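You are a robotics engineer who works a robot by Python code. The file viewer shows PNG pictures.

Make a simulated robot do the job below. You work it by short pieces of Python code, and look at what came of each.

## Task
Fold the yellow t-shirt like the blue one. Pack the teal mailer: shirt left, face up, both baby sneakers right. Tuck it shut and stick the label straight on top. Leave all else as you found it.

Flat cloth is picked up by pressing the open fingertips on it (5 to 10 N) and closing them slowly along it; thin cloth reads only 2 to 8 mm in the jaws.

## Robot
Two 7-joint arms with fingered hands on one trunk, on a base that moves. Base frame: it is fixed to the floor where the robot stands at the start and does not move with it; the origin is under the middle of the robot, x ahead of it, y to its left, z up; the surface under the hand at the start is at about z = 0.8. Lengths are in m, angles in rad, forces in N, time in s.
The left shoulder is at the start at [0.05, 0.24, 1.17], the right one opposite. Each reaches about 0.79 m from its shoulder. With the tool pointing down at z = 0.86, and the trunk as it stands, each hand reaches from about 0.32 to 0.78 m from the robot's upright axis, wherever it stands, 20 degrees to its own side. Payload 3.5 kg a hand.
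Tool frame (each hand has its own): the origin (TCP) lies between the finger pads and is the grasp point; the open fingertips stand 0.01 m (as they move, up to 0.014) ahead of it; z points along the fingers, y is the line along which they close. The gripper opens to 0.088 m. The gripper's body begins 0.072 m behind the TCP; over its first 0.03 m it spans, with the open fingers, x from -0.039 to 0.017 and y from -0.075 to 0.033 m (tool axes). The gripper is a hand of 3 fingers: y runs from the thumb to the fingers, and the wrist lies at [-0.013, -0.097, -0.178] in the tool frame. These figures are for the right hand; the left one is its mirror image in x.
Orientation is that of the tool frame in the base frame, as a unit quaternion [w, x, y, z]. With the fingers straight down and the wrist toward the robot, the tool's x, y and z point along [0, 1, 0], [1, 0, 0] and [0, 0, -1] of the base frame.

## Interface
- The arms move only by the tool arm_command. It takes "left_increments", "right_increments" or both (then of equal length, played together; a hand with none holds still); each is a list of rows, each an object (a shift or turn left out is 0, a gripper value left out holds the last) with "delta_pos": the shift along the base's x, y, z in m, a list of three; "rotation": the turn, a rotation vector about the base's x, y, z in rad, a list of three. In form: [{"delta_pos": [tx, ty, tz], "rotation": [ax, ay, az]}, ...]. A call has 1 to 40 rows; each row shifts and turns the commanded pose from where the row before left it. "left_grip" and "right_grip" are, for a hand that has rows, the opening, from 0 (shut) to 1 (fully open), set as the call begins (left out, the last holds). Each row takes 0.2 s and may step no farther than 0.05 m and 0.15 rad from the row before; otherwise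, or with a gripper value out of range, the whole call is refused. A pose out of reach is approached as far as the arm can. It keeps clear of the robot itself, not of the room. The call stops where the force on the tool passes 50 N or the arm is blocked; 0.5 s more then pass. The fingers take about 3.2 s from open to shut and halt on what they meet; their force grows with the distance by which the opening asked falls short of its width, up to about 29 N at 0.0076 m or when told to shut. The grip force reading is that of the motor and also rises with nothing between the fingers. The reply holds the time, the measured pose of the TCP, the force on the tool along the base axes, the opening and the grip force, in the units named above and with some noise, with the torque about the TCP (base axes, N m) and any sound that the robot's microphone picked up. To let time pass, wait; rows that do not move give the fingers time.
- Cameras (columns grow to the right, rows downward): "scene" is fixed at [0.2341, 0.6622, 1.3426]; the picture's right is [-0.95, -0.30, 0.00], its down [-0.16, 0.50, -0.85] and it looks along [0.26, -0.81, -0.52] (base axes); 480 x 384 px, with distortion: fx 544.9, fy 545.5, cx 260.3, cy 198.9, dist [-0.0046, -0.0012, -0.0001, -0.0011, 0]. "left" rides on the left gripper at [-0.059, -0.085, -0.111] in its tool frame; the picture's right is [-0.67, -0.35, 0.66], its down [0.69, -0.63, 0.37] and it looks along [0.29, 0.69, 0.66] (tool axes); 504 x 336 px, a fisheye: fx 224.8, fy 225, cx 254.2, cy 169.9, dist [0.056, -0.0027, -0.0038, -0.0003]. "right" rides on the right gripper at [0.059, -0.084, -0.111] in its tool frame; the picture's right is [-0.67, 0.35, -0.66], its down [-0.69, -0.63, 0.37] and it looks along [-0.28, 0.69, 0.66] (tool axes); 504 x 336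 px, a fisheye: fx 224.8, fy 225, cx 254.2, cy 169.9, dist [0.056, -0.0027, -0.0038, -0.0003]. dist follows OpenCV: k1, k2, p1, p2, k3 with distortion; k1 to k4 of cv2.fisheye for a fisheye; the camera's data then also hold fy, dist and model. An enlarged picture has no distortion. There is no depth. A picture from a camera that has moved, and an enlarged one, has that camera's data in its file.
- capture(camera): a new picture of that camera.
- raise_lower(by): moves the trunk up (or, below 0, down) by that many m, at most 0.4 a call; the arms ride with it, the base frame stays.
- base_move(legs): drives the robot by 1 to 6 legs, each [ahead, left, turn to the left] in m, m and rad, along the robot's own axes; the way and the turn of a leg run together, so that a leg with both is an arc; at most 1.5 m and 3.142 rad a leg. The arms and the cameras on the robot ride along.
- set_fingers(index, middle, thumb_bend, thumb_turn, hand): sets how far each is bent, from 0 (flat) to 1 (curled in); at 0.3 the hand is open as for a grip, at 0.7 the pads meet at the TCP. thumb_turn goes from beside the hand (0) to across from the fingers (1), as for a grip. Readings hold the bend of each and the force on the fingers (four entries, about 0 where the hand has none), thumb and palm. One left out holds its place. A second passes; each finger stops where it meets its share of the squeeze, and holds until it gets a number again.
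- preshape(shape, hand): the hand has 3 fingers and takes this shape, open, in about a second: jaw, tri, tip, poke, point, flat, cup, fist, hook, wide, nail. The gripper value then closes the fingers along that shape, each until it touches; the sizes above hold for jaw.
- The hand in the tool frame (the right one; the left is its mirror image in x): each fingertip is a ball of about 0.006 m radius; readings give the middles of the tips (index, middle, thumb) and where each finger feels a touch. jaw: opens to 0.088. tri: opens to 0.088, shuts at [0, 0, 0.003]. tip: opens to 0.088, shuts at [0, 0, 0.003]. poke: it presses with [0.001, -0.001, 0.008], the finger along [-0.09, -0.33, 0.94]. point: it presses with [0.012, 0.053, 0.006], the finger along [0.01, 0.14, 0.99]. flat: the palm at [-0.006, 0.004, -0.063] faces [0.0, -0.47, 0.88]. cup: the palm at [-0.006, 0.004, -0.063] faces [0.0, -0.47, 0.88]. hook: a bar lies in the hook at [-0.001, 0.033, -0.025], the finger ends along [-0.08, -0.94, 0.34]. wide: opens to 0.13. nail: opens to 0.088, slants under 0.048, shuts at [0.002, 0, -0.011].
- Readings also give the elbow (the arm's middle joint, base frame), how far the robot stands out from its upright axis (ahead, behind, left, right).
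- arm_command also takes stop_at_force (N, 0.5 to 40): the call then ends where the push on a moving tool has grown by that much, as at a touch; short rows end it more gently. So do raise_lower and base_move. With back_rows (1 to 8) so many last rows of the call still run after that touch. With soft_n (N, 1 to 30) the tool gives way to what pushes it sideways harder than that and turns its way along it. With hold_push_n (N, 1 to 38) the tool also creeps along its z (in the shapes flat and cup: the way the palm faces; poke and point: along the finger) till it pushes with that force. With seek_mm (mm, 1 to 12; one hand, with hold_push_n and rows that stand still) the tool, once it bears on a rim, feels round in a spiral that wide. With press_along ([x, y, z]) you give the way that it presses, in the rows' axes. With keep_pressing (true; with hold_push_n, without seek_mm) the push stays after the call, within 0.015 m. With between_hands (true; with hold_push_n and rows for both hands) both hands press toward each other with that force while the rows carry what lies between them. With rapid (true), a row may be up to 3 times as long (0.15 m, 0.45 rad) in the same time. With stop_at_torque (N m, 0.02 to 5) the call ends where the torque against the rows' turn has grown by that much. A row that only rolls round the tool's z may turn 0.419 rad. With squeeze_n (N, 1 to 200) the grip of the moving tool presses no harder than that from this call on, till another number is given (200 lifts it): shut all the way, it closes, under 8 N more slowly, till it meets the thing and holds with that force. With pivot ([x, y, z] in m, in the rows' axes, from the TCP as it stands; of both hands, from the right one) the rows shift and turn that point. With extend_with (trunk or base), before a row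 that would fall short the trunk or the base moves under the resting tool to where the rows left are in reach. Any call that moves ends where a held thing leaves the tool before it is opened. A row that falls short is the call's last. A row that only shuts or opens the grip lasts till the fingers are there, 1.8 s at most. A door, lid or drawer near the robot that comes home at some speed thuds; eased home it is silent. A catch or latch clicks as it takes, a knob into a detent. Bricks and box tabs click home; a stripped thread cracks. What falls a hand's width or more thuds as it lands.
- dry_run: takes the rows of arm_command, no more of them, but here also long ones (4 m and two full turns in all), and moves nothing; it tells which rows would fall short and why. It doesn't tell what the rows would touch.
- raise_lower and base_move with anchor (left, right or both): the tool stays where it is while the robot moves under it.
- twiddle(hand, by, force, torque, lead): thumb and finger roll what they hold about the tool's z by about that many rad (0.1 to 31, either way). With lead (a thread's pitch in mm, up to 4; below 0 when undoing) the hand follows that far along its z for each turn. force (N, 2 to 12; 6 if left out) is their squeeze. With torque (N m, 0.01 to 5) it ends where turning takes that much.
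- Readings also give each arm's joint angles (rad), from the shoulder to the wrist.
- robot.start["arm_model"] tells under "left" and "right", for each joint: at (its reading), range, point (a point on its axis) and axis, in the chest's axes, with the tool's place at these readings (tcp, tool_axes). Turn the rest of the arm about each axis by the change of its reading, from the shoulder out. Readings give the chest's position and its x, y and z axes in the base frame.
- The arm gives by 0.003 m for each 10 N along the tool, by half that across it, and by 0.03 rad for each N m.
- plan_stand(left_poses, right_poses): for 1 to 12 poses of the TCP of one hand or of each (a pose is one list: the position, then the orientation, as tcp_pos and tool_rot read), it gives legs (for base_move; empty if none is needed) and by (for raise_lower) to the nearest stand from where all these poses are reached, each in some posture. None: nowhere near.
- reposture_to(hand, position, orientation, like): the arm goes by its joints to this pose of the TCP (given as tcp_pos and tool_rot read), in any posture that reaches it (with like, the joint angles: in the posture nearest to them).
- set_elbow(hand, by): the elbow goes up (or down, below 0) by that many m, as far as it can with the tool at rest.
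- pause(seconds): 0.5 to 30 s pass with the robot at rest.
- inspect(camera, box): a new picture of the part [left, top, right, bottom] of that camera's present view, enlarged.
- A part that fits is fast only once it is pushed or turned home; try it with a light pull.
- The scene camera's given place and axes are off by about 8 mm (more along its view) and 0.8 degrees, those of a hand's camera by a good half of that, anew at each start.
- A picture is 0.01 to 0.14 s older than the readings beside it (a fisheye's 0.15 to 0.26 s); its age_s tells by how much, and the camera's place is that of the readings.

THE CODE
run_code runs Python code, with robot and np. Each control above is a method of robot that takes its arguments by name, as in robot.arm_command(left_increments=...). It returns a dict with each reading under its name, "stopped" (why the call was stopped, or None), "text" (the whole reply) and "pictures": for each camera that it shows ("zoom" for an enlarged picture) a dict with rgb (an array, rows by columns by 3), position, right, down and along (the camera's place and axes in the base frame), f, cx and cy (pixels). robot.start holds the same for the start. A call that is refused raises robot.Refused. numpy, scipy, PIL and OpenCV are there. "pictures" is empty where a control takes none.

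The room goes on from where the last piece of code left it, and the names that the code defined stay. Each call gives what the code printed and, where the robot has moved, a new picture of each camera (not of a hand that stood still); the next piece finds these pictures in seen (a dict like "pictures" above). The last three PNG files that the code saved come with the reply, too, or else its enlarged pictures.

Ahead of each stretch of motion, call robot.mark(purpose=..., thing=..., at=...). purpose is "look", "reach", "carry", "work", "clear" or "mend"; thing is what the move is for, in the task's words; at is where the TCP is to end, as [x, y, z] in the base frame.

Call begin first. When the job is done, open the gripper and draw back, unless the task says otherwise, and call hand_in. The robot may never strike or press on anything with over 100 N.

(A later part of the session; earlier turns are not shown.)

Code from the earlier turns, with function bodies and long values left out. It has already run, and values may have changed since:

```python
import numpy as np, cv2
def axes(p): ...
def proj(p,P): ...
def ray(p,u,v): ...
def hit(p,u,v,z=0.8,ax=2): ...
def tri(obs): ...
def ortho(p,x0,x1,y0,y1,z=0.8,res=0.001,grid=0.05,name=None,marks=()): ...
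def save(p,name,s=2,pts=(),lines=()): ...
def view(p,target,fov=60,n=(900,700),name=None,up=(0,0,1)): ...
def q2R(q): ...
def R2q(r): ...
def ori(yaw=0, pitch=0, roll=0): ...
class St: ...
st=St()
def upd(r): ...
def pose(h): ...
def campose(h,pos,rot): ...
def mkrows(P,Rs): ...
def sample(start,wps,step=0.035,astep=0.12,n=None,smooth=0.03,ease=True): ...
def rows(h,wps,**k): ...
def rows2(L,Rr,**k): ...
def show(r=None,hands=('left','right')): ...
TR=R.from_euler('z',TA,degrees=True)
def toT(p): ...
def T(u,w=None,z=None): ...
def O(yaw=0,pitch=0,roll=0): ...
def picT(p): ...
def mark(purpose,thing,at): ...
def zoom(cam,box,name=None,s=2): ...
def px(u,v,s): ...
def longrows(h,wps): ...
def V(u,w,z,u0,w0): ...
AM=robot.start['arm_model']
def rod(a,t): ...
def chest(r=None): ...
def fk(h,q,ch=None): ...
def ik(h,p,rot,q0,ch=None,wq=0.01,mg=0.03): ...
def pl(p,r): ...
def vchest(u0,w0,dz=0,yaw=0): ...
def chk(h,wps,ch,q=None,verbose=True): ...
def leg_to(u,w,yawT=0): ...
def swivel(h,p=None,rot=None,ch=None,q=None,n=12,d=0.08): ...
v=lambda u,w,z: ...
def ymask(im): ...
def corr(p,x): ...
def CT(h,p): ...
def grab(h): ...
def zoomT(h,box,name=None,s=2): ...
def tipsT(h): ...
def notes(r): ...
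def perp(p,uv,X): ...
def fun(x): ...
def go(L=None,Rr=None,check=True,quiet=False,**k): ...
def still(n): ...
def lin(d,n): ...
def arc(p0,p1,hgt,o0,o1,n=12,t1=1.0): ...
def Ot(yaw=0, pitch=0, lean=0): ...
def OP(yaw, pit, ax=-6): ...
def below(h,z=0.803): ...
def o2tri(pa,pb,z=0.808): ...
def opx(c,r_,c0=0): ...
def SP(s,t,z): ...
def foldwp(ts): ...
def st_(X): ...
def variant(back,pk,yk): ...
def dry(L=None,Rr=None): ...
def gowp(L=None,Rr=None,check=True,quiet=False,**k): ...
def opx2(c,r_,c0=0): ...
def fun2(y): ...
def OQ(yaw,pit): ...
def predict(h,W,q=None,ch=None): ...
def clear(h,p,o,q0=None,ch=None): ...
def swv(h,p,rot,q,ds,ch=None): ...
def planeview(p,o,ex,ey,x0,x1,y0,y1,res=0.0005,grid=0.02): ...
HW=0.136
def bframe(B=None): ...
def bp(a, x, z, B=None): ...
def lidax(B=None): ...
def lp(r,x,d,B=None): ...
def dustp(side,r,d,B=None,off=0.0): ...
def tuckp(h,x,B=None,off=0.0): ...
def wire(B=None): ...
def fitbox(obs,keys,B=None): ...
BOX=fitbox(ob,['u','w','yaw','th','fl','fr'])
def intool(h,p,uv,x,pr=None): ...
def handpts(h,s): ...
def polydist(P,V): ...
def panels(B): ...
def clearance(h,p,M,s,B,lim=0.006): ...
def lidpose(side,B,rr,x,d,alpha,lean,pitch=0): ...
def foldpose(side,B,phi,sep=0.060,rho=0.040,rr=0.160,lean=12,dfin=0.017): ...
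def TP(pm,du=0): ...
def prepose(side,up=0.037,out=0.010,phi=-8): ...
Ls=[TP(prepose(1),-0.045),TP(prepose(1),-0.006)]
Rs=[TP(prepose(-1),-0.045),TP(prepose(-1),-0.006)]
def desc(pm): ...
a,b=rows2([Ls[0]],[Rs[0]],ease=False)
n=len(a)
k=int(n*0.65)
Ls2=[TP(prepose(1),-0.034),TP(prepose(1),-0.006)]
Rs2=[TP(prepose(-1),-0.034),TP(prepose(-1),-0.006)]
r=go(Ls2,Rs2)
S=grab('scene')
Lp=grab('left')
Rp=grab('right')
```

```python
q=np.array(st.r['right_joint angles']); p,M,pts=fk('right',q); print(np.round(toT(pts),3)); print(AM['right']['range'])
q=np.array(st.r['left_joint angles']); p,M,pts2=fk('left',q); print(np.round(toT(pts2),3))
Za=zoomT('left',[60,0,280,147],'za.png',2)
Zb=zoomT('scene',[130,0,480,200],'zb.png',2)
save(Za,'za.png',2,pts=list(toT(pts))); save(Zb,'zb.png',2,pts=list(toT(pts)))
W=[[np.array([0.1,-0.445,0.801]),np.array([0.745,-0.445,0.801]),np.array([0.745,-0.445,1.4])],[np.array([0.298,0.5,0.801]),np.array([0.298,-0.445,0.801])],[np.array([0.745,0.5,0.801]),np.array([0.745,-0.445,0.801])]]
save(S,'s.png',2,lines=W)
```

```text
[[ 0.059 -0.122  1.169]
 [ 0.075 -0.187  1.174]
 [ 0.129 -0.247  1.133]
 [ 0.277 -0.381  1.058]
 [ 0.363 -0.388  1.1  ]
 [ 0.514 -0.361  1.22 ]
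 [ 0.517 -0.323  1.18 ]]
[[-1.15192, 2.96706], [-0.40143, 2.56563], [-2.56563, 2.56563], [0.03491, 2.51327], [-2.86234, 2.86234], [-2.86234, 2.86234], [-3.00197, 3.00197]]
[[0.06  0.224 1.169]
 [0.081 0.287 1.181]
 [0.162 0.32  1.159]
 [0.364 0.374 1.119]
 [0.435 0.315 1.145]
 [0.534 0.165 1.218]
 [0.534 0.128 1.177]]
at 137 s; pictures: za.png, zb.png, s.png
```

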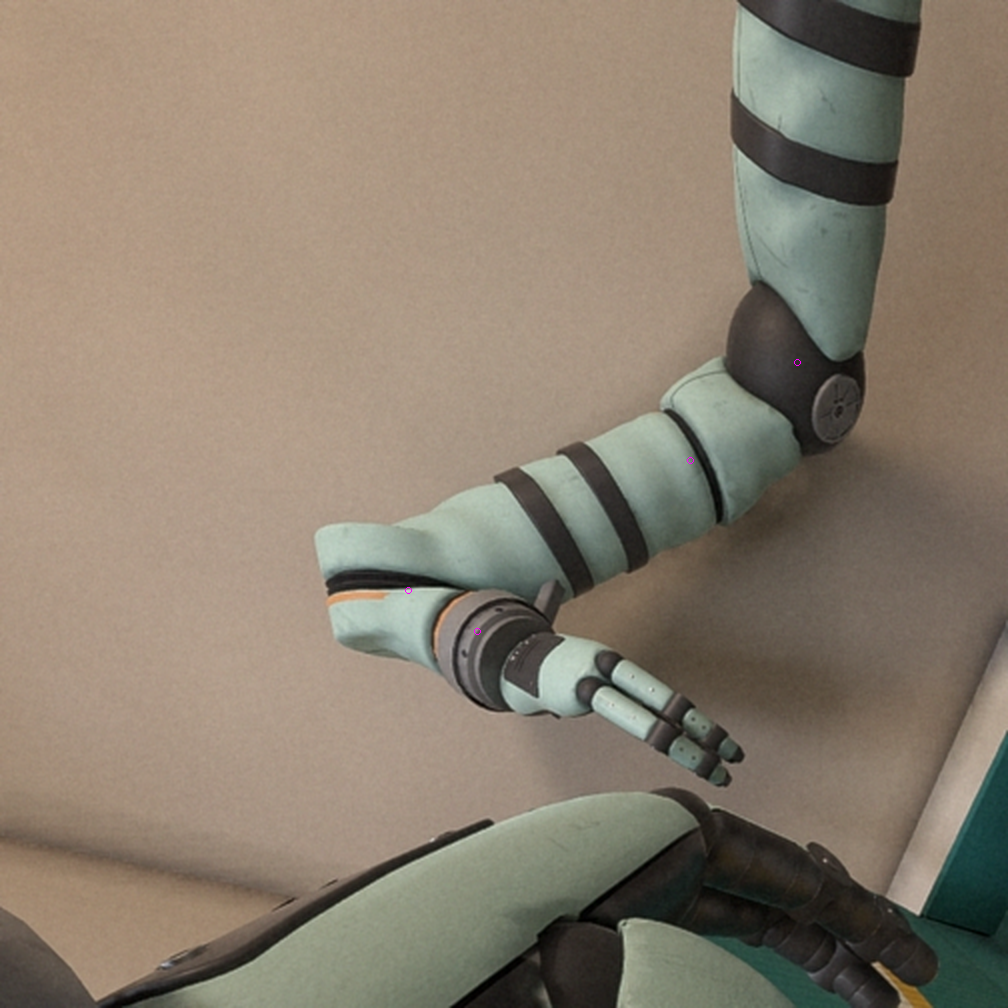

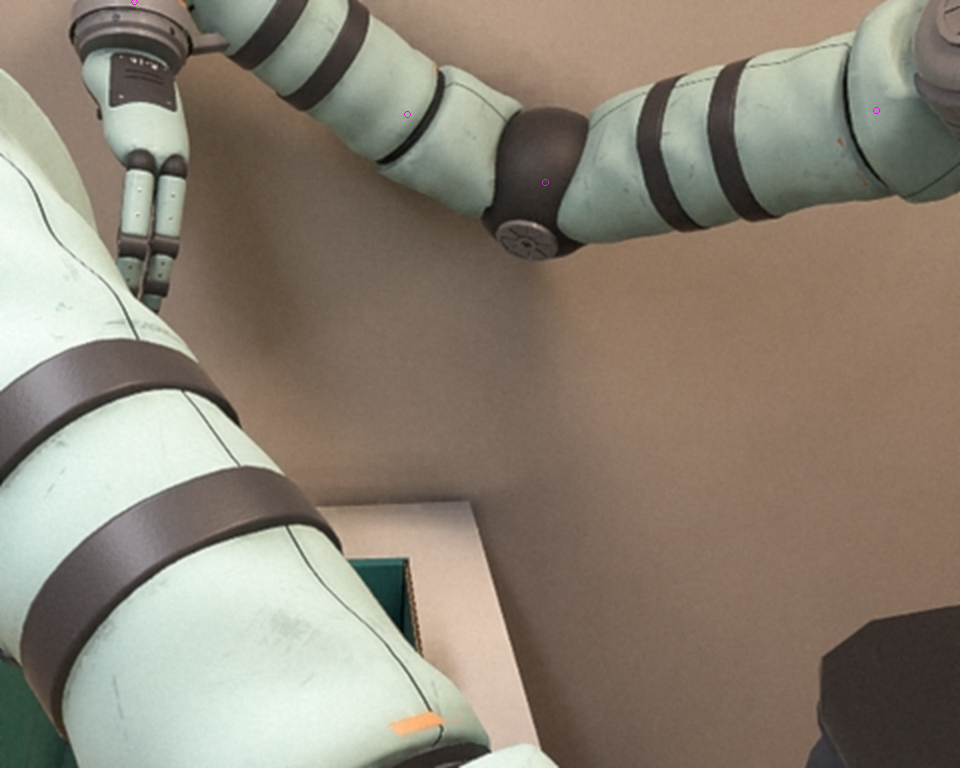

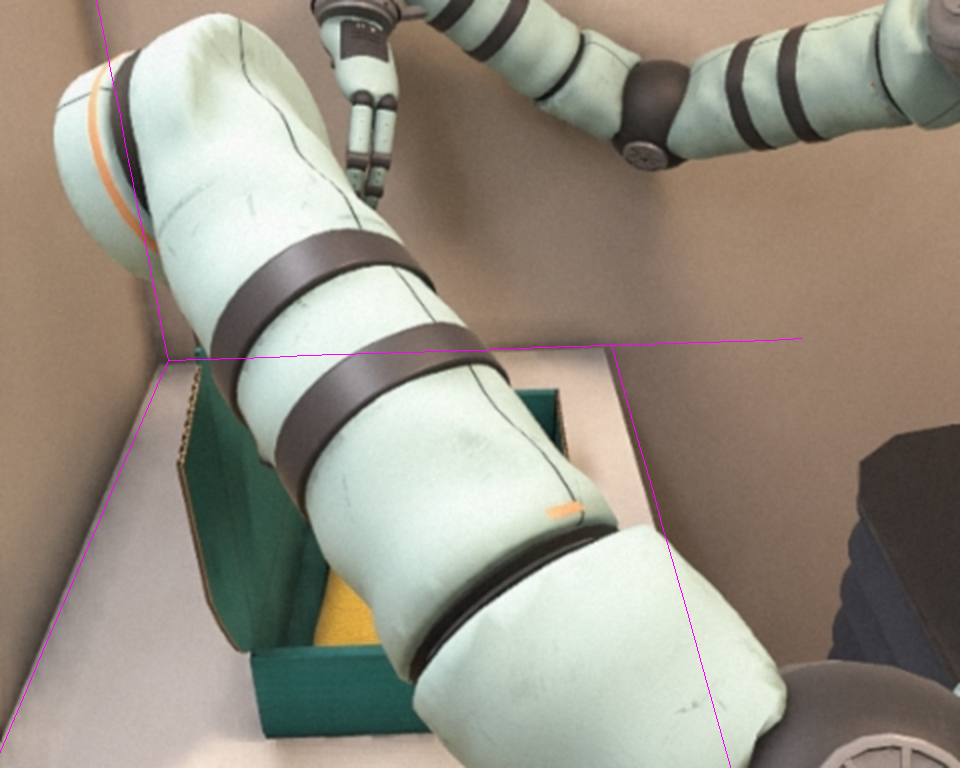

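```python
def armpts(h,W,q=None,ch=None):
    q=np.array(st.r[h+'_joint angles']) if q is None else q; out=[]
    for p,o in W:
        q,e,a=ik(h,np.array(p),o,q,ch); P=toT(fk(h,q,ch)[2]); out.append(np.r_[P[3],P[4][1],P[5][1],q[3],q[4],q[5],e*1e3,a])
    return np.round(out,3),q
np.set_printoptions(suppress=True,linewidth=200)
c0,C0=chest()
for dw in (0.055,0.07,0.085):
    ch=(c0+T(0,dw,0),C0); print('dw',dw)
    for side,h in ((1,'left'),(-1,'right')):
        p,o=pose(h)
        P,Q=sample((p+T(0,dw,0),o),[TP(prepose(side),-0.034),TP(prepose(side),-0.006)])
        W=list(zip(P,Q))[::2]+[TP(prepose(side),-0.006),TP(foldpose(side,BOX,-8,lean=14))]+[TP(foldpose(side,BOX,f)) for f in (0,20,40,60,80,105)]
        print(h); print(armpts(h,W,ch=ch)[0])
```

```text
dw 0.055
left
[[ 0.364  0.428  1.117  0.37   0.221  1.477  2.111 -1.583  0.     0.   ]
 [ 0.376  0.39   1.132  0.335  0.19   1.298  2.206 -1.691  0.008  0.   ]
 [ 0.383  0.335  1.158  0.288  0.157  0.977  2.303 -1.84   0.018  0.   ]
 [ 0.383  0.319  1.167  0.278  0.157  0.835  2.31  -1.866  0.009  0.   ]
 [ 0.381  0.302  1.154  0.264  0.145  0.737  2.259 -1.824  0.008  0.   ]
 [ 0.381  0.312  1.151  0.27   0.145  0.817  2.223 -1.765  0.007  0.   ]
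 [ 0.381  0.343  1.137  0.29   0.145  1.087  2.041 -1.573  0.016  0.   ]
 [ 0.38   0.358  1.134  0.296  0.137  1.256  1.86  -1.456  0.011  0.   ]
 [ 0.38   0.36   1.137  0.291  0.123  1.353  1.709 -1.41   0.008  0.   ]
 [ 0.381  0.354  1.141  0.28   0.105  1.388  1.611 -1.406  0.004  0.   ]
 [ 0.382  0.338  1.145  0.263  0.086  1.36   1.568 -1.405  0.001  0.   ]]
right
[[ 0.278 -0.324  1.058 -0.331 -0.305  1.458  2.534 -2.405  0.     0.   ]
 [ 0.288 -0.332  1.092 -0.347 -0.334  1.257  2.733 -2.569  0.01   0.   ]
 [ 0.299 -0.335  1.147 -0.36  -0.357  0.986  2.832 -2.545  3.311  0.039]
 [ 0.318 -0.315  1.157 -0.346 -0.359  0.817  2.832 -2.649  2.482  0.028]
 [ 0.325 -0.303  1.141 -0.334 -0.35   0.762  2.756 -2.64   0.005  0.   ]
 [ 0.318 -0.31   1.134 -0.339 -0.349  0.84   2.69  -2.55   0.006  0.   ]
 [ 0.292 -0.333  1.109 -0.354 -0.348  1.095  2.493 -2.29   0.014  0.   ]
 [ 0.271 -0.348  1.092 -0.361 -0.338  1.298  2.326 -2.091  0.01   0.   ]
 [ 0.256 -0.357  1.081 -0.361 -0.322  1.455  2.184 -1.951  0.007  0.   ]
 [ 0.248 -0.36   1.076 -0.357 -0.304  1.563  2.078 -1.867  0.004  0.   ]
 [ 0.25  -0.358  1.073 -0.349 -0.284  1.623  2.02  -1.832  0.002  0.   ]]
dw 0.07
left
[[ 0.364  0.443  1.117  0.385  0.236  1.477  2.111 -1.583  0.     0.   ]
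 [ 0.377  0.399  1.133  0.343  0.198  1.284  2.196 -1.685  0.009  0.   ]
 [ 0.383  0.336  1.161  0.289  0.157  0.93   2.285 -1.828  0.021  0.   ]
 [ 0.382  0.319  1.171  0.279  0.157  0.78   2.292 -1.853  0.01   0.   ]
 [ 0.379  0.301  1.16   0.263  0.145  0.667  2.246 -1.81   0.01   0.   ]
 [ 0.38   0.311  1.155  0.27   0.145  0.755  2.21  -1.752  0.009  0.   ]
 [ 0.381  0.345  1.14   0.291  0.145  1.042  2.029 -1.558  0.017  0.   ]
 [ 0.381  0.36   1.137  0.297  0.137  1.215  1.85  -1.44   0.011  0.   ]
 [ 0.381  0.362  1.14   0.292  0.123  1.311  1.7   -1.395  0.008  0.   ]
 [ 0.382  0.355  1.145  0.281  0.105  1.343  1.603 -1.391  0.005  0.   ]
 [ 0.382  0.339  1.149  0.264  0.086  1.311  1.562 -1.388  0.001  0.   ]]
right
[[ 0.278 -0.309  1.058 -0.316 -0.29   1.458  2.534 -2.405  0.     0.   ]
 [ 0.287 -0.319  1.095 -0.336 -0.326  1.238  2.746 -2.581  0.011  0.   ]
 [ 0.298 -0.322  1.149 -0.35  -0.356  0.949  2.832 -2.568  4.414  0.052]
 [ 0.318 -0.301  1.161 -0.336 -0.358  0.763  2.832 -2.683  3.596  0.039]
 [ 0.326 -0.287  1.147 -0.323 -0.35   0.686  2.776 -2.691  0.007  0.   ]
 [ 0.319 -0.295  1.14  -0.329 -0.349  0.773  2.708 -2.594  0.007  0.   ]
 [ 0.292 -0.32   1.113 -0.345 -0.348  1.045  2.509 -2.322  0.016  0.   ]
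 [ 0.269 -0.336  1.095 -0.353 -0.338  1.256  2.344 -2.115  0.01   0.   ]
 [ 0.253 -0.344  1.084 -0.353 -0.322  1.418  2.204 -1.969  0.007  0.   ]
 [ 0.245 -0.348  1.078 -0.35  -0.304  1.53   2.099 -1.88   0.005  0.   ]
 [ 0.246 -0.346  1.075 -0.342 -0.284  1.594  2.041 -1.842  0.002  0.   ]]
dw 0.085
left
[[ 0.364  0.458  1.117  0.4    0.251  1.477  2.111 -1.583  0.     0.   ]
 [ 0.378  0.408  1.134  0.352  0.205  1.269  2.187 -1.678  0.01   0.   ]
 [ 0.382  0.336  1.164  0.289  0.157  0.878  2.268 -1.815  0.025  0.   ]
 [ 0.38   0.318  1.176  0.278  0.157  0.713  2.276 -1.84   0.012  0.   ]
 [ 0.375  0.298  1.167  0.261  0.145  0.579  2.235 -1.797  0.014  0.   ]
 [ 0.378  0.31   1.161  0.269  0.145  0.681  2.199 -1.738  0.011  0.   ]
 [ 0.381  0.346  1.144  0.291  0.145  0.991  2.02  -1.542  0.02   0.   ]
 [ 0.381  0.361  1.141  0.298  0.137  1.17   1.841 -1.424  0.012  0.   ]
 [ 0.382  0.363  1.144  0.293  0.123  1.265  1.693 -1.377  0.008  0.   ]
 [ 0.382  0.356  1.149  0.282  0.105  1.295  1.598 -1.372  0.005  0.   ]
 [ 0.381  0.34   1.153  0.264  0.086  1.258  1.558 -1.369  0.001  0.   ]]
right
[[ 0.278 -0.294  1.058 -0.301 -0.275  1.458  2.534 -2.405  0.     0.   ]
 [ 0.285 -0.306  1.097 -0.325 -0.318  1.217  2.76  -2.593  0.012  0.   ]
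 [ 0.297 -0.308  1.152 -0.341 -0.355  0.904  2.832 -2.596  5.479  0.064]
 [ 0.32  -0.284  1.166 -0.324 -0.358  0.686  2.832 -2.731  4.829  0.047]
 [ 0.33  -0.269  1.156 -0.31  -0.35   0.591  2.79  -2.751  0.01   0.   ]
 [ 0.321 -0.279  1.147 -0.317 -0.349  0.694  2.721 -2.647  0.009  0.   ]
 [ 0.292 -0.306  1.117 -0.336 -0.348  0.99   2.523 -2.362  0.018  0.   ]
 [ 0.268 -0.322  1.098 -0.343 -0.338  1.211  2.359 -2.147  0.011  0.   ]
 [ 0.251 -0.331  1.086 -0.345 -0.322  1.379  2.22  -1.994  0.008  0.   ]
 [ 0.242 -0.335  1.079 -0.341 -0.304  1.495  2.117 -1.902  0.005  0.   ]
 [ 0.243 -0.334  1.076 -0.334 -0.284  1.563  2.06  -1.861  0.003  0.   ]]
at 137 s; pictures: none, as the robot has not moved
```

```python
c0=np.array(robot.start['chest position']); C0=np.array(robot.start['chest axes']).T
cc,CC=chest()
def prepose(side,up=0.037,out=0.008,phi=-8,sep=0.06,lean=15):
    p,M=foldpose(side,BOX,phi,lean=lean,sep=sep); o,er,ew,ed=lidax(BOX); return p+up*er+side*out*ew,M
for sep in (0.06,0.09):
  for dz in (0,0.08):
    dw=0.07; ch=(cc+T(0,dw,dz),CC); print('sep',sep,'dz',dz)
    for side,h in ((-1,'right'),(1,'left')):
        p,o=pose(h)
        P,Q=sample((p+T(0,dw,0),o),[TP(prepose(side,sep=sep),-0.034),TP(prepose(side,sep=sep),-0.006)])
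        W=list(zip(P,Q))[::3]+[TP(prepose(side,sep=sep),-0.006),TP(foldpose(side,BOX,-8,lean=14,sep=sep))]+[TP(foldpose(side,BOX,f,sep=sep)) for f in (0,30,60,105)]
        print(h); print(armpts(h,W,ch=ch)[0])
for f in (-8,0,20,40,60,80,95,105):
    B=dict(BOX); B['fl']=B['fr']=max(f,0)
    print(f,clearance('right',*foldpose(-1,BOX,f,lean=14 if f<0 else 12,sep=0.09),0.045,B))
```

```text
sep 0.06 dz 0
right
[[ 0.278 -0.309  1.058 -0.316 -0.29   1.458  2.534 -2.405  0.     0.   ]
 [ 0.285 -0.332  1.136 -0.354 -0.344  1.094  2.832 -2.485  0.941  0.011]
 [ 0.318 -0.301  1.16  -0.335 -0.356  0.77   2.832 -2.679  3.435  0.037]
 [ 0.326 -0.287  1.147 -0.323 -0.35   0.686  2.776 -2.69   0.007  0.   ]
 [ 0.319 -0.295  1.14  -0.329 -0.349  0.773  2.708 -2.594  0.007  0.   ]
 [ 0.28  -0.328  1.103 -0.349 -0.344  1.157  2.423 -2.216  0.02   0.   ]
 [ 0.254 -0.343  1.082 -0.353 -0.322  1.418  2.201 -1.979  0.012  0.   ]
 [ 0.247 -0.345  1.073 -0.341 -0.284  1.594  2.038 -1.857  0.007  0.   ]]
left
[[ 0.364  0.443  1.117  0.385  0.236  1.477  2.111 -1.583  0.     0.   ]
 [ 0.382  0.365  1.146  0.313  0.172  1.121  2.247 -1.764  0.019  0.   ]
 [ 0.382  0.317  1.171  0.277  0.155  0.772  2.288 -1.852  0.025  0.   ]
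 [ 0.379  0.301  1.16   0.263  0.145  0.667  2.243 -1.812  0.009  0.   ]
 [ 0.38   0.311  1.155  0.27   0.145  0.755  2.208 -1.753  0.009  0.   ]
 [ 0.381  0.353  1.136  0.294  0.142  1.139  1.929 -1.501  0.022  0.   ]
 [ 0.381  0.361  1.136  0.291  0.123  1.31   1.689 -1.415  0.012  0.   ]
 [ 0.381  0.338  1.144  0.262  0.086  1.31   1.549 -1.411  0.005  0.   ]]
sep 0.06 dz 0.08
right
[[ 0.262 -0.286  1.086 -0.298 -0.29   1.452  2.344 -2.403  0.006  0.   ]
 [ 0.286 -0.306  1.147 -0.332 -0.345  1.089  2.65  -2.669  0.018  0.   ]
 [ 0.322 -0.281  1.187 -0.319 -0.36   0.724  2.625 -2.82   0.029  0.   ]
 [ 0.329 -0.263  1.173 -0.301 -0.35   0.648  2.39  -2.76   0.027  0.   ]
 [ 0.321 -0.269  1.162 -0.305 -0.349  0.742  2.361 -2.689  0.007  0.   ]
 [ 0.283 -0.285  1.111 -0.314 -0.344  1.14   2.151 -2.415  0.016  0.   ]
 [ 0.258 -0.283  1.079 -0.306 -0.322  1.406  1.944 -2.239  0.009  0.   ]
 [ 0.247 -0.272  1.059 -0.286 -0.284  1.583  1.786 -2.149  0.006  0.   ]]
left
[[ 0.349  0.443  1.149  0.385  0.236  1.465  1.97  -1.486  0.004  0.   ]
 [ 0.372  0.367  1.178  0.314  0.172  1.129  2.111 -1.661  0.018  0.   ]
 [ 0.376  0.32   1.205  0.279  0.155  0.792  2.159 -1.737  0.023  0.   ]
 [ 0.371  0.296  1.199  0.26   0.145  0.618  2.125 -1.697  0.017  0.   ]
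 [ 0.372  0.308  1.193  0.267  0.145  0.715  2.088 -1.641  0.01   0.   ]
 [ 0.369  0.351  1.168  0.293  0.142  1.114  1.792 -1.396  0.024  0.   ]
 [ 0.366  0.358  1.161  0.289  0.123  1.289  1.517 -1.327  0.014  0.   ]
 [ 0.367  0.334  1.164  0.26   0.086  1.288  1.353 -1.337  0.006  0.   ]]
sep 0.09 dz 0
right
[[ 0.278 -0.309  1.058 -0.316 -0.29   1.458  2.534 -2.405  0.     0.   ]
 [ 0.301 -0.312  1.117 -0.337 -0.344  1.068  2.73  -2.658  0.02   0.   ]
 [ 0.315 -0.298  1.128 -0.327 -0.345  0.94   2.687 -2.694  0.008  0.   ]
 [ 0.318 -0.286  1.105 -0.314 -0.336  0.929  2.558 -2.675  0.005  0.   ]
 [ 0.315 -0.288  1.103 -0.316 -0.334  0.96   2.534 -2.64   0.002  0.   ]
 [ 0.294 -0.3    1.072 -0.322 -0.328  1.213  2.35  -2.459  0.011  0.   ]
 [ 0.279 -0.303  1.05  -0.318 -0.31   1.409  2.199 -2.332  0.007  0.   ]
 [ 0.276 -0.296  1.036 -0.302 -0.276  1.553  2.085 -2.253  0.005  0.   ]]
left
[[ 0.364  0.443  1.117  0.385  0.236  1.477  2.111 -1.583  0.     0.   ]
 [ 0.382  0.368  1.145  0.31   0.161  1.2    2.122 -1.638  0.013  0.   ]
 [ 0.382  0.325  1.165  0.276  0.141  0.908  2.144 -1.679  0.017  0.   ]
 [ 0.379  0.311  1.15   0.265  0.132  0.823  2.103 -1.637  0.006  0.   ]
 [ 0.38   0.315  1.15   0.266  0.131  0.851  2.093 -1.621  0.003  0.   ]
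 [ 0.381  0.342  1.14   0.282  0.127  1.109  1.907 -1.468  0.016  0.   ]
 [ 0.381  0.346  1.141  0.278  0.11   1.235  1.743 -1.395  0.009  0.   ]
 [ 0.381  0.324  1.148  0.251  0.077  1.217  1.639 -1.365  0.003  0.   ]]
sep 0.09 dz 0.08
right
[[ 0.262 -0.286  1.086 -0.298 -0.29   1.452  2.344 -2.403  0.006  0.   ]
 [ 0.292 -0.296  1.143 -0.324 -0.344  1.087  2.494 -2.617  0.016  0.   ]
 [ 0.308 -0.284  1.154 -0.315 -0.345  0.962  2.431 -2.637  0.008  0.   ]
 [ 0.311 -0.267  1.138 -0.299 -0.336  0.906  2.27  -2.597  0.01   0.   ]
 [ 0.308 -0.27   1.136 -0.301 -0.334  0.938  2.256 -2.566  0.003  0.   ]
 [ 0.282 -0.278  1.103 -0.304 -0.328  1.197  2.12  -2.402  0.01   0.   ]
 [ 0.264 -0.276  1.079 -0.298 -0.31   1.396  1.985 -2.284  0.007  0.   ]
 [ 0.257 -0.266  1.063 -0.279 -0.276  1.541  1.873 -2.212  0.005  0.   ]]
left
[[ 0.349  0.443  1.149  0.385  0.236  1.465  1.97  -1.486  0.004  0.   ]
 [ 0.371  0.37   1.176  0.311  0.161  1.207  1.985 -1.536  0.012  0.   ]
 [ 0.375  0.328  1.197  0.278  0.141  0.924  2.015 -1.569  0.016  0.   ]
 [ 0.37   0.308  1.187  0.263  0.132  0.786  1.986 -1.526  0.01   0.   ]
 [ 0.371  0.312  1.186  0.265  0.131  0.817  1.972 -1.511  0.004  0.   ]
 [ 0.369  0.34   1.172  0.28   0.127  1.084  1.769 -1.364  0.017  0.   ]
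 [ 0.369  0.344  1.168  0.277  0.11   1.212  1.582 -1.3    0.01   0.   ]
 [ 0.368  0.322  1.172  0.25   0.077  1.194  1.462 -1.276  0.004  0.   ]]
-8 ['middletip/lid 1', 'middle/lid 1', 'middle/tuck 2', 'thumbtip/dustR 6', 'thumb/dustR -2', 'palm2/tuck -7']
0 ['middletip/lid 0', 'middle/lid 1', 'middle/tuck 1', 'thumbtip/dustR 0', 'thumb/dustR -6', 'palm2/tuck -7']
20 ['middletip/lid 0', 'middle/lid 1', 'middle/tuck 3', 'thumbtip/dustR 0', 'thumb/dustR -5', 'palm2/tuck -0']
40 ['middletip/lid 0', 'middle/lid 1', 'middle/tuck 4', 'thumbtip/dustR 0', 'thumb/dustR -5', 'palm2/tuck 6']
60 ['middletip/lid 0', 'middle/lid 2', 'middle/tuck 5', 'thumbtip/dustR 0', 'thumb/dustR -5']
80 ['middletip/lid 0', 'middle/lid 2', 'middle/tuck 6', 'thumbtip/dustR 0', 'thumb/dustR -4']
95 ['middletip/lid 0', 'middle/lid 2', 'middle/tuck 6', 'thumbtip/dustR 0', 'thumb/dustR -3']
105 ['middletip/lid 0', 'middle/lid 2', 'middle/tuck 6', 'thumbtip/dustR 0', 'thumb/dustR -2']
at 137 s; pictures: none, as the robot has not moved
```

```python
SEP=0.075
def fp(side,f,B=None,**k):
    return foldpose(side,B or BOX,f,lean=float(np.interp(f,[0,30],[17,13])),sep=SEP,dfin=float(np.interp(f,[0,30],[0.0175,0.0175])),**k)
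dw=0.07; ch=(cc+T(0,dw,0),CC)
for side,h in ((-1,'right'),(1,'left')):
    p,o=pose(h); pp=prepose(side,sep=SEP,lean=17,phi=-10)
    P,Q=sample((p+T(0,dw,0),o),[TP(pp,-0.034),TP(pp,-0.006)])
    W=list(zip(P,Q))[::2]+[TP(pp,-0.006),TP(fp(side,-10))]+[TP(fp(side,f)) for f in (0,30,60,105)]
    print(h); print(armpts(h,W,ch=ch)[0])
    for p,o in zip(P,Q): print(h,np.round(toT(p),3),clearance(h,toT(p),(TR.inv()*o).as_matrix(),SEP/2,BOX,lim=0.012))
for f in (-10,0,20,40,60,80,95,105):
    B=dict(BOX); B['fl']=B['fr']=max(f,0)
    print(f,clearance('right',*fp(-1,f),SEP/2,B))
print(leg_to(0.013,0.127))
```

```text
right
[[ 0.278 -0.309  1.058 -0.316 -0.29   1.458  2.534 -2.405  0.     0.   ]
 [ 0.285 -0.318  1.087 -0.334 -0.324  1.278  2.687 -2.547  0.008  0.   ]
 [ 0.304 -0.311  1.127 -0.34  -0.355  0.98   2.814 -2.733  0.017  0.   ]
 [ 0.317 -0.298  1.137 -0.331 -0.355  0.864  2.776 -2.769  0.007  0.   ]
 [ 0.319 -0.286  1.111 -0.318 -0.347  0.87   2.635 -2.754  0.006  0.   ]
 [ 0.31  -0.291  1.095 -0.322 -0.347  0.982  2.544 -2.673  0.006  0.   ]
 [ 0.293 -0.3    1.071 -0.324 -0.336  1.202  2.359 -2.49   0.01   0.   ]
 [ 0.277 -0.302  1.045 -0.319 -0.316  1.425  2.173 -2.346  0.008  0.   ]
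 [ 0.273 -0.295  1.029 -0.302 -0.281  1.581  2.043 -2.263  0.005  0.   ]]
right [ 0.524 -0.177  1.049] []
right [ 0.528 -0.19   1.053] []
right [ 0.534 -0.214  1.059] []
right [ 0.543 -0.235  1.064] []
right [ 0.558 -0.25   1.068] ['thumbtip/dustR 9']
right [ 0.572 -0.25   1.068] ['middletip/lid 7', 'middletip/tuck 7', 'middle/tuck 9', 'thumbtip/dustR 12']
left
[[ 0.364  0.443  1.117  0.385  0.236  1.477  2.111 -1.583  0.     0.   ]
 [ 0.377  0.4    1.131  0.342  0.193  1.318  2.138 -1.634  0.007  0.   ]
 [ 0.383  0.342  1.155  0.29   0.151  1.024  2.175 -1.706  0.016  0.   ]
 [ 0.383  0.329  1.162  0.282  0.151  0.901  2.184 -1.724  0.007  0.   ]
 [ 0.38   0.319  1.145  0.273  0.143  0.843  2.13  -1.671  0.004  0.   ]
 [ 0.38   0.334  1.138  0.283  0.144  0.968  2.058 -1.592  0.008  0.   ]
 [ 0.381  0.35   1.137  0.29   0.135  1.145  1.903 -1.472  0.013  0.   ]
 [ 0.381  0.355  1.138  0.285  0.117  1.285  1.706 -1.398  0.01   0.   ]
 [ 0.381  0.332  1.145  0.258  0.082  1.274  1.587 -1.38   0.004  0.   ]]
left [0.536 0.126 1.045] []
left [0.539 0.112 1.049] []
left [0.545 0.086 1.056] []
left [0.552 0.062 1.063] []
left [0.566 0.046 1.068] ['thumbtip/dustL 9']
left [0.581 0.046 1.068] ['middletip/lid 7', 'middletip/tuck 7', 'middle/tuck 9', 'thumbtip/dustL 11']
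-10 ['middletip/lid 1', 'middle/lid 4', 'thumb/dustR 0', 'palm2/tuck 1']
0 ['middletip/lid 1', 'middle/lid 4', 'thumbtip/dustR 1', 'thumb/dustR -6', 'palm2/tuck 3']
20 ['middletip/lid 1', 'middle/lid 2', 'middle/tuck 5', 'thumbtip/dustR 0', 'thumb/dustR -4', 'palm2/tuck 4']
40 ['middletip/lid 1', 'middle/lid 2', 'middle/tuck 4', 'thumbtip/dustR 0', 'thumb/dustR -3']
60 ['middletip/lid 1', 'middle/lid 1', 'middle/tuck 5', 'thumbtip/dustR 0', 'thumb/dustR -2']
80 ['middletip/lid 1', 'middle/lid 1', 'middle/tuck 5', 'thumbtip/dustR 0', 'thumb/dustR -1']
95 ['middletip/lid 1', 'middle/lid 1', 'middle/tuck 5', 'thumbtip/dustR 0', 'thumb/dustR -0']
105 ['middletip/lid 1', 'middle/lid 1', 'middle/tuck 5', 'thumbtip/dustR 0', 'thumb/dustR 0']
[-0.00020373067756689837, 0.07032277371454371, 0.003519142918809226]
at 137 s; pictures: none, as the robot has not moved
```

```python
mark('mend','right arm off the wall',pose('right')[0]+T(0,0.07,0))
r=upd(robot.base_move(legs=[[0.0,0.07,0.0]])); show(); notes(r)
S=grab('scene'); Lp=grab('left'); Rp=grab('right')
save(Lp,'l.png',2,lines=wire(BOX),pts=list(tipsT('left'))); save(Rp,'r.png',2,lines=wire(BOX),pts=list(tipsT('right')))
```

```text
t 138.4 stopped None base [-0.0294, 0.115, 0.364] trunk [-0.249, 0.206]
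  left T [0.5375 0.1269 1.0452] yaw/pitch/roll [-103.7    3.5   12.7] F [-0.   0.5  0. ] w 0.0464 gf 0.0 ff [0.0, 0.1, 0.1, 0.1, 0.1, 0.0] elbT [0.363 0.444 1.118]
  right T [ 0.5249 -0.1763  1.0494] yaw/pitch/roll [ 98.1   4.6 -12.2] F [-0.3  0.8  0.2] w 0.0473 gf 0.1 ff [0.0, 0.0, 0.0, 0.0, 0.0, 0.1] elbT [ 0.276 -0.311  1.059]
NOTES ['stops so far: 1']
at 138 s; pictures: scene, right, left, l.png, r.png
```

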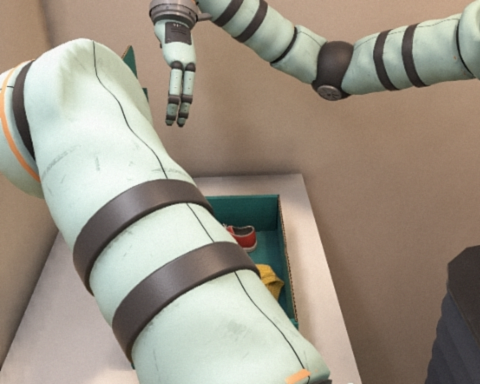

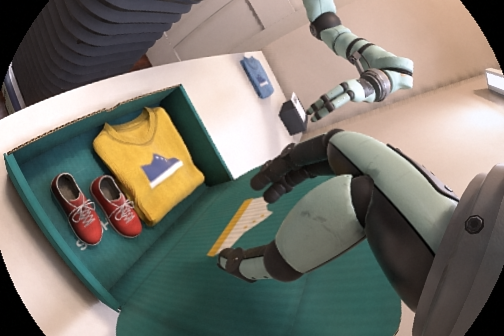

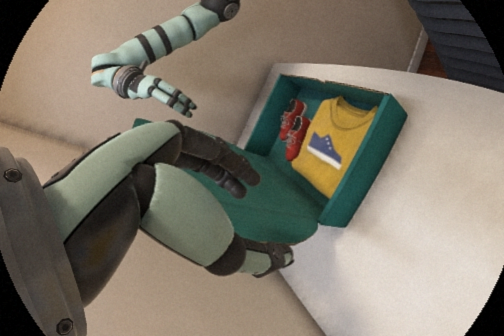

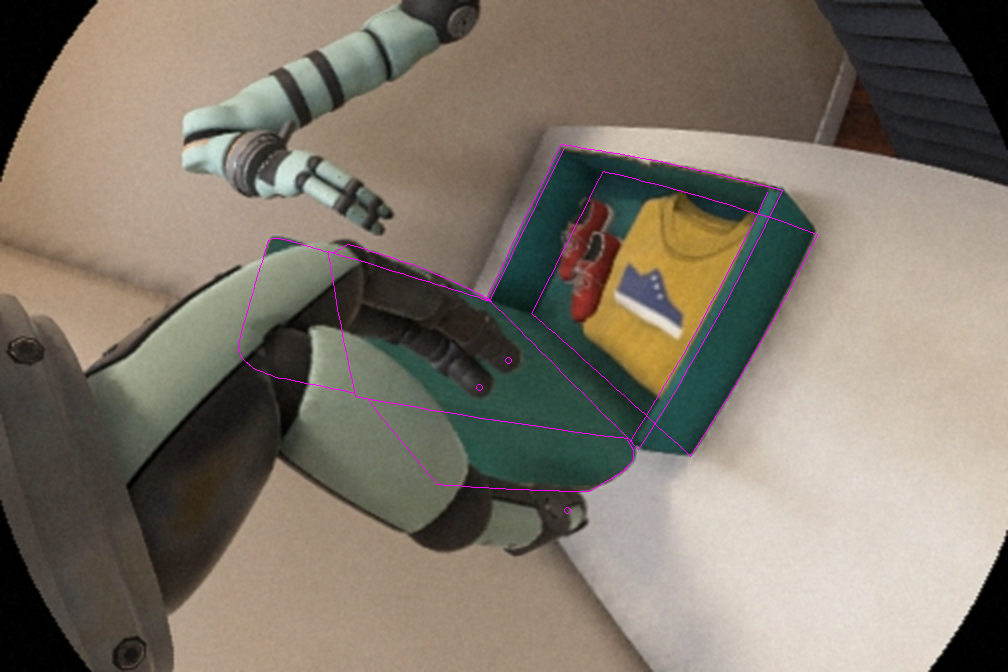

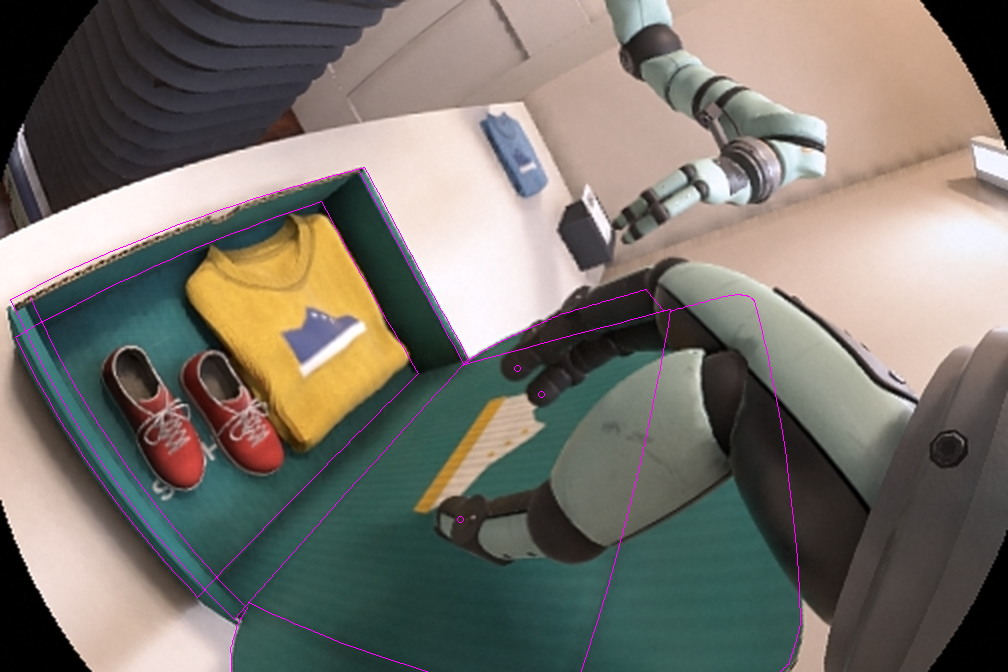

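```python
ppL=prepose(1,sep=SEP,lean=17,phi=-10); ppR=prepose(-1,sep=SEP,lean=17,phi=-10)
mark('reach','side flaps of the mailer',TP(ppR,-0.006)[0])
r=go([TP(ppL,-0.034),TP(ppL,-0.006)],[TP(ppR,-0.034),TP(ppR,-0.006)],step=0.025,left_grip=0.72,right_grip=0.483)
def armnow():
    for h in ('left','right'):
        q=np.array(st.r[h+'_joint angles']); P=toT(fk(h,q)[2]); print(h,'q',q,'elbow/fore/wrist',np.round(P[3],3),np.round(P[4],3),np.round(P[5],3))
armnow()
def look(B=None,scene=False):
    global S,Lp,Rp
    B=B or BOX
    S=grab('scene'); Lp=grab('left'); Rp=grab('right'); tp=list(tipsT('left'))+list(tipsT('right'))
    if scene: save(S,'s.png',2,lines=wire(B),pts=tp)
    save(Lp,'l.png',2,lines=wire(B),pts=tp); save(Rp,'r.png',2,lines=wire(B),pts=tp)
look()
```

```text
t 140.8 stopped None base [-0.0293, 0.1147, 0.364] trunk [-0.249, 0.206]
  left T [0.5809 0.045  1.0683] yaw/pitch/roll [-116.8    0.5   15.6] F [-0.5 -0.4  0. ] w 0.0636 gf 0.1 ff [0.1, 0.0, 0.1, 0.0, 0.0, 0.0] elbT [0.382 0.332 1.163]
  right T [ 0.5726 -0.2511  1.0672] yaw/pitch/roll [113.1   0.9 -15.5] F [0.8 0.4 0.5] w 0.0603 gf 0.0 ff [0.0, 0.1, 0.1, 0.0, 0.0, 0.1] elbT [ 0.307 -0.311  1.15 ]
NOTES ["left joints allow a turn about the tool's z of: [0.349, -2.793]", "right joints allow a turn about the tool's z of: [3.316, 0.0]", 'stops so far: 1']
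left q [ 1.557  0.302 -0.738  0.932  2.185 -1.723 -0.735] elbow/fore/wrist [0.384 0.33  1.163] [0.465 0.281 1.182] [0.59  0.147 1.245]
right q [ 1.197  0.995 -0.342  0.887  2.775 -2.559 -0.812] elbow/fore/wrist [ 0.308 -0.314  1.149] [ 0.397 -0.344  1.168] [ 0.576 -0.358  1.242]
at 141 s; pictures: scene, right, left, l.png, r.png
```

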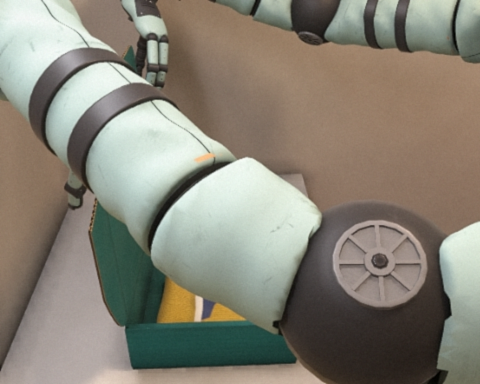

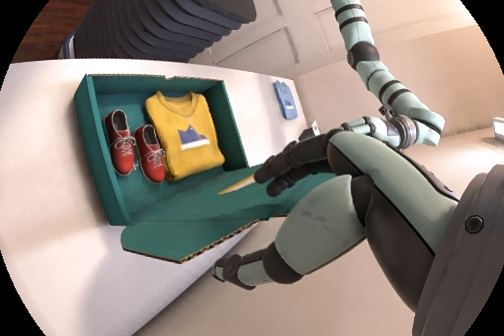

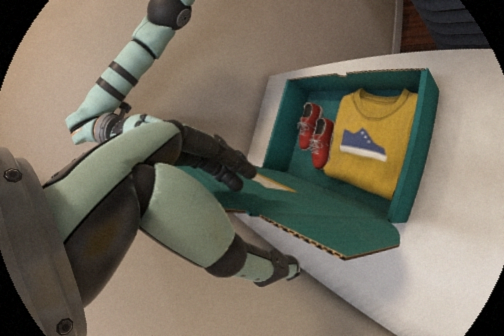

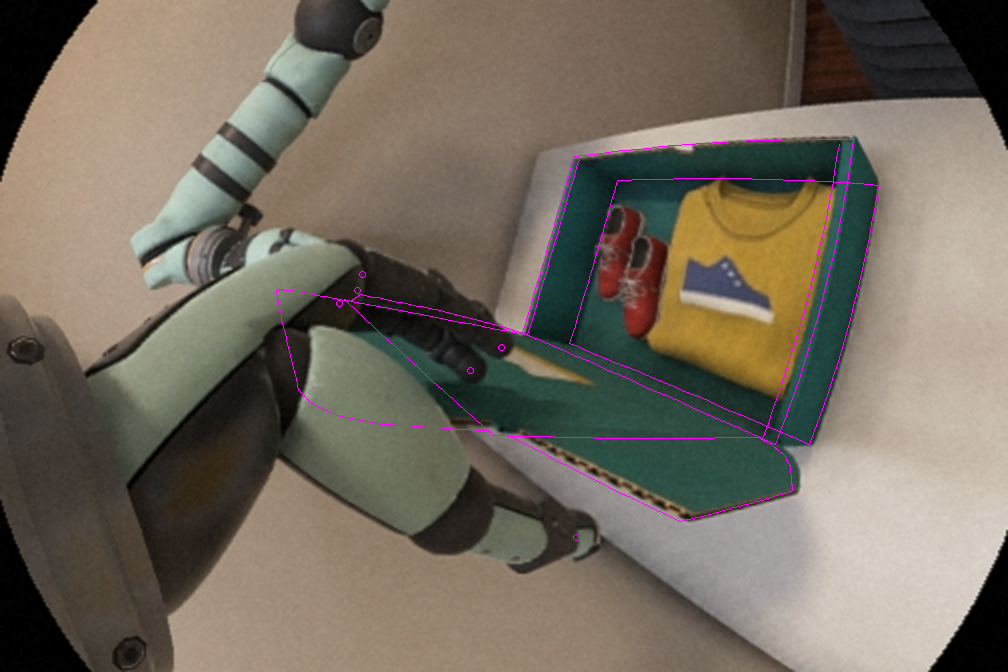

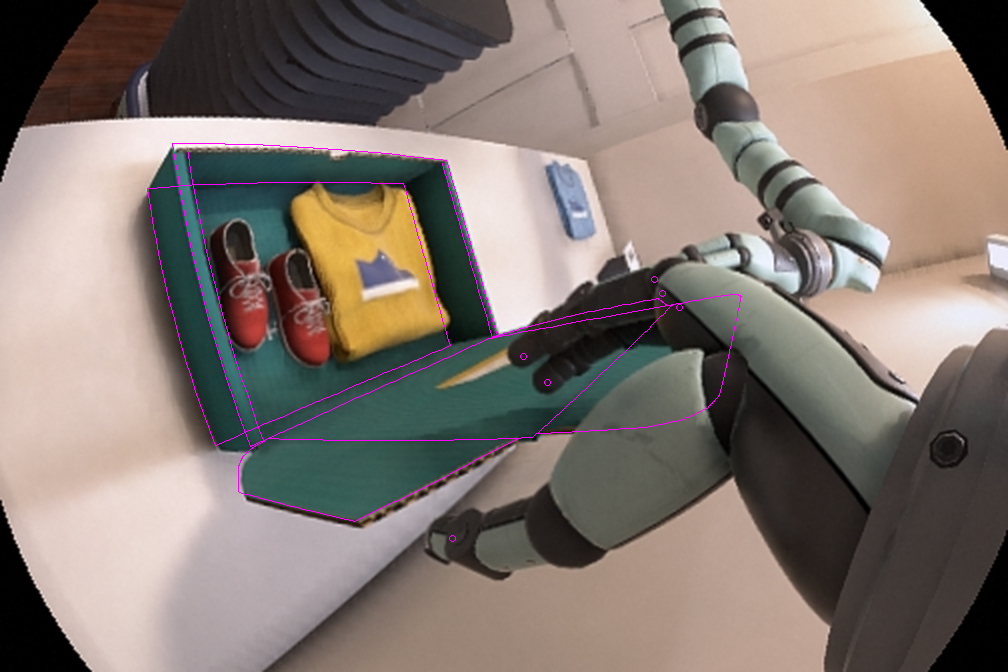

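```python
mark('work','side flaps of the mailer',TP(fp(-1,45))[0])
def pre2(side):
    p,M=fp(side,-12); o,er,ew,ed=lidax(BOX); return p+0.018*er+0.003*ed*0,M
Lw=[TP(pre2(1),-0.002),TP(fp(1,-10))]+[TP(fp(1,f)) for f in (0,10,20,30,45)]
Rw=[TP(pre2(-1),-0.002),TP(fp(-1,-10))]+[TP(fp(-1,f)) for f in (0,10,20,30,45)]
r=gowp(Lw,Rw); armnow()
B=dict(BOX,fl=45,fr=45); look(B)
print(st.r['left_bend'],st.r['right_bend'],[k for k in st.r if 'touch' in k])
```

```text
t 142.7 stopped None base [-0.0293, 0.1147, 0.364] trunk [-0.249, 0.206]
  left T [0.565  0.0318 1.0313] yaw/pitch/roll [-88.    0.3  11.7] F [-1.4  4.2  2.4] w 0.0633 gf 0.1 ff [0.1, 5.4, 0.1, 0.0, 4.3, 0.0] elbT [0.38  0.362 1.138]
  right T [ 0.5576 -0.234   1.0322] yaw/pitch/roll [ 84.3   0.2 -11.7] F [ 1.5 -4.1  0.8] w 0.0571 gf 2.7 ff [0.0, 1.3, 0.0, 0.0, 3.5, 0.0] elbT [ 0.26  -0.342  1.094]
NOTES ["left joints allow a turn about the tool's z of: [0.698, -2.269]", "right joints allow a turn about the tool's z of: [2.618, -0.873]", 'stops so far: 1']
left q [ 1.464  0.38  -0.881  1.267  1.801 -1.407 -0.129] elbow/fore/wrist [0.381 0.359 1.138] [0.448 0.292 1.156] [0.535 0.127 1.21 ]
right q [ 0.88   1.028 -0.161  1.349  2.316 -2.032 -0.543] elbow/fore/wrist [ 0.26  -0.345  1.093] [ 0.351 -0.356  1.122] [ 0.522 -0.329  1.211]
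[0.41, 0.44, 0.4, 0.99] [0.46, 0.44, 0.43, 1.0] ['left_touch', 'right_touch']
at 143 s; pictures: scene, right, left, l.png, r.png
```

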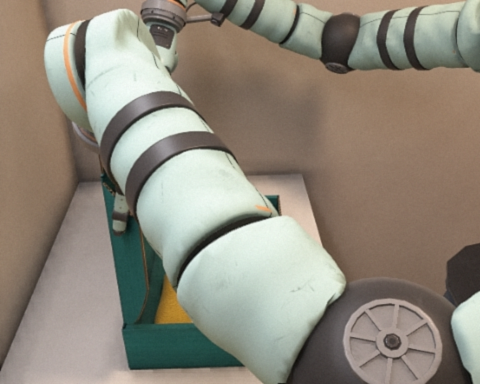

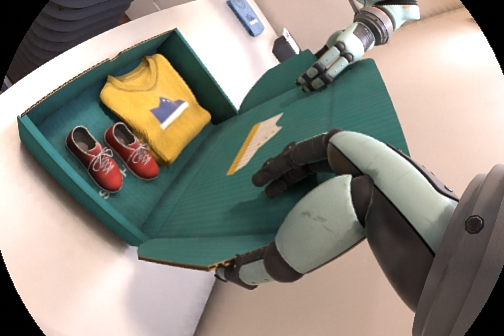

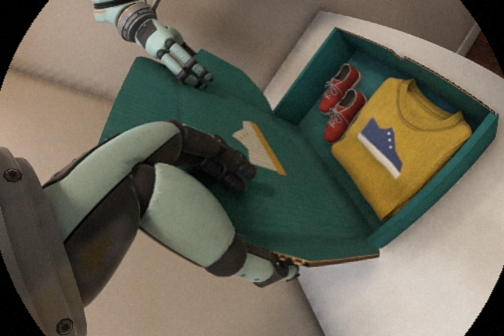

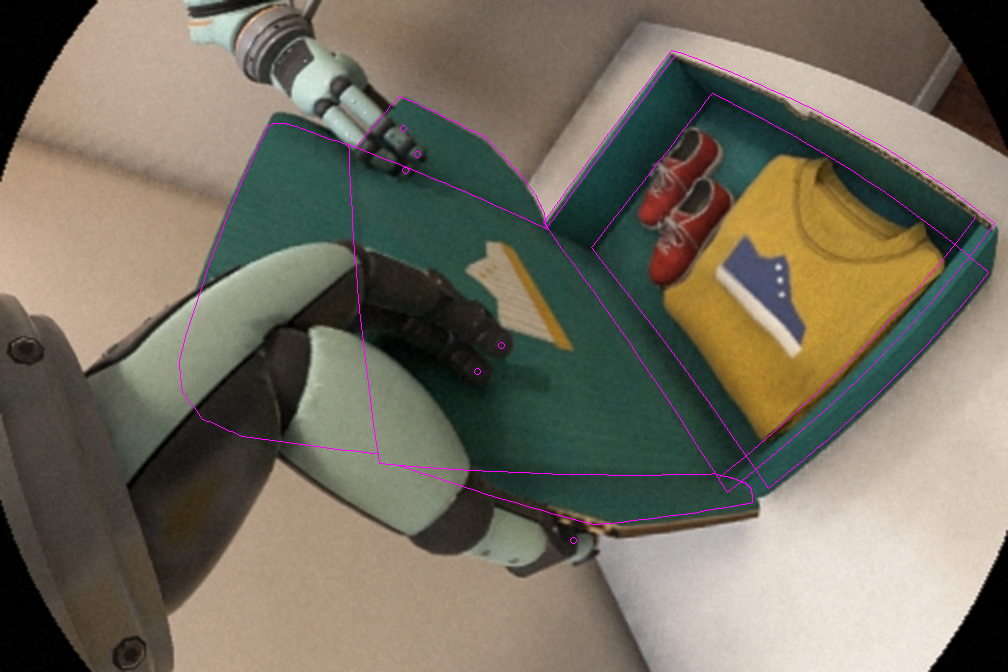

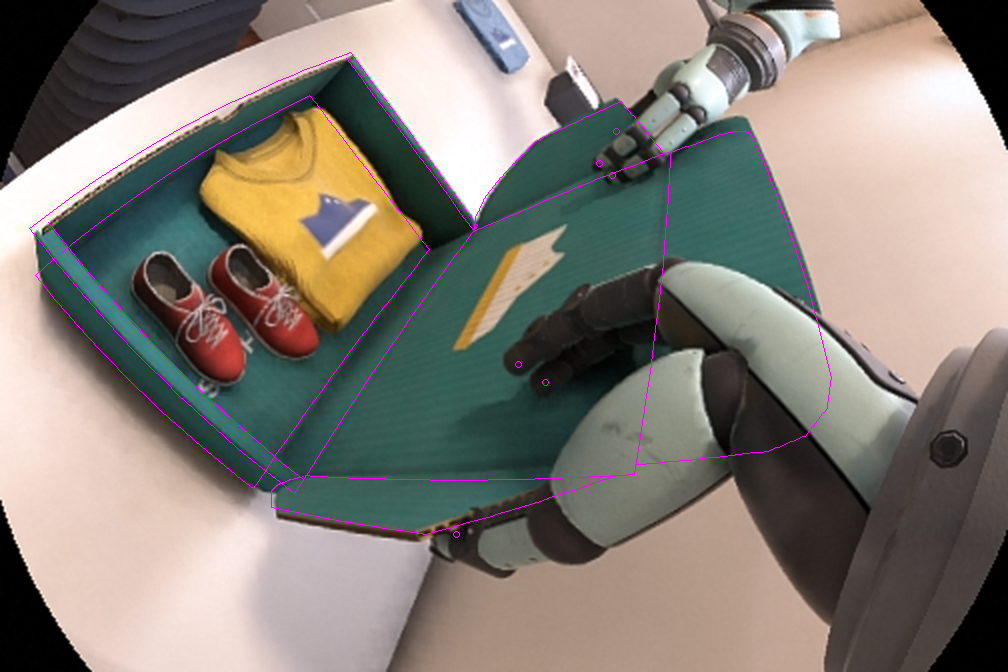

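```python
P2=lambda u,v: px(u,v,2)
obs=[(Lp,P2(672,51),lambda b:bp(0.204,-.149,0,b)),(Lp,P2(998,224),lambda b:bp(0.204,.149,0,b)),(Lp,P2(546,226),lambda b:lp(0.002,-HW,0,b)),
(Lp,P2(402,97),lambda b:dustp(-1,0.172,0.06,b)),(Lp,P2(622,534),lambda b:dustp(1,0.172,0.06,b)),(Lp,P2(758,513),lambda b:dustp(1,0.085,0.06,b)),
(Rp,P2(352,57),lambda b:bp(0.204,.149,0,b)),(Rp,P2(36,233),lambda b:bp(0.204,-.149,0,b)),(Rp,P2(474,229),lambda b:lp(0.002,HW,0,b)),
(Rp,P2(619,99),lambda b:dustp(1,0.172,0.06,b)),(Rp,P2(420,538),lambda b:dustp(-1,0.172,0.06,b)),(Rp,P2(277,515),lambda b:dustp(-1,0.085,0.06,b))]
B1=fitbox(obs,['u','w','yaw','th','fl','fr'],dict(BOX,fl=40,fr=40))
print(st.r['left_touch'],st.r['right_touch']); print(tipsT('left'),tipsT('right'))
def lidc(P,B):
    o,er,ew,ed=lidax(B); P=np.asarray(P)-o; return np.round(np.stack([P@er,P@ew,P@ed],-1),4)
print(lidc(tipsT('left'),B1),lidc(tipsT('right'),B1))
look(B1,scene=True)
```

```text
{'u': 0.5791, 'w': -0.0998, 'yaw': -1.5671, 'th': 0.3641, 'fl': 41.5796, 'fr': 39.8753, 'ps': 0.0} res mm [0.6 1.2 4.5 1.3 1.6 0.7 3.8 2.6 2.2 0.6 0.5 1.6]
[None, [0.0123, 0.0345, 0.0086], [-0.004, -0.0372, -0.0179]] [None, [-0.0131, 0.035, 0.0033], [0.0025, -0.0353, -0.0163]]
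[[ 0.56175074 -0.00492922  1.0266518 ]
 [ 0.57475195 -0.00297392  1.03015685]
 [ 0.56580385  0.07156369  1.02931036]] [[ 0.55659638 -0.201498    1.0282568 ]
 [ 0.57039626 -0.19944685  1.03097087]
 [ 0.55639349 -0.26930909  1.03002192]]
[[0.1558 0.0944 0.0189]
 [0.1592 0.0967 0.006 ]
 [0.1584 0.1709 0.017 ]] [[ 0.1574 -0.1023  0.0187]
 [ 0.16   -0.0998  0.005 ]
 [ 0.1591 -0.1701  0.017 ]]
at 143 s; pictures: s.png, l.png, r.png
```

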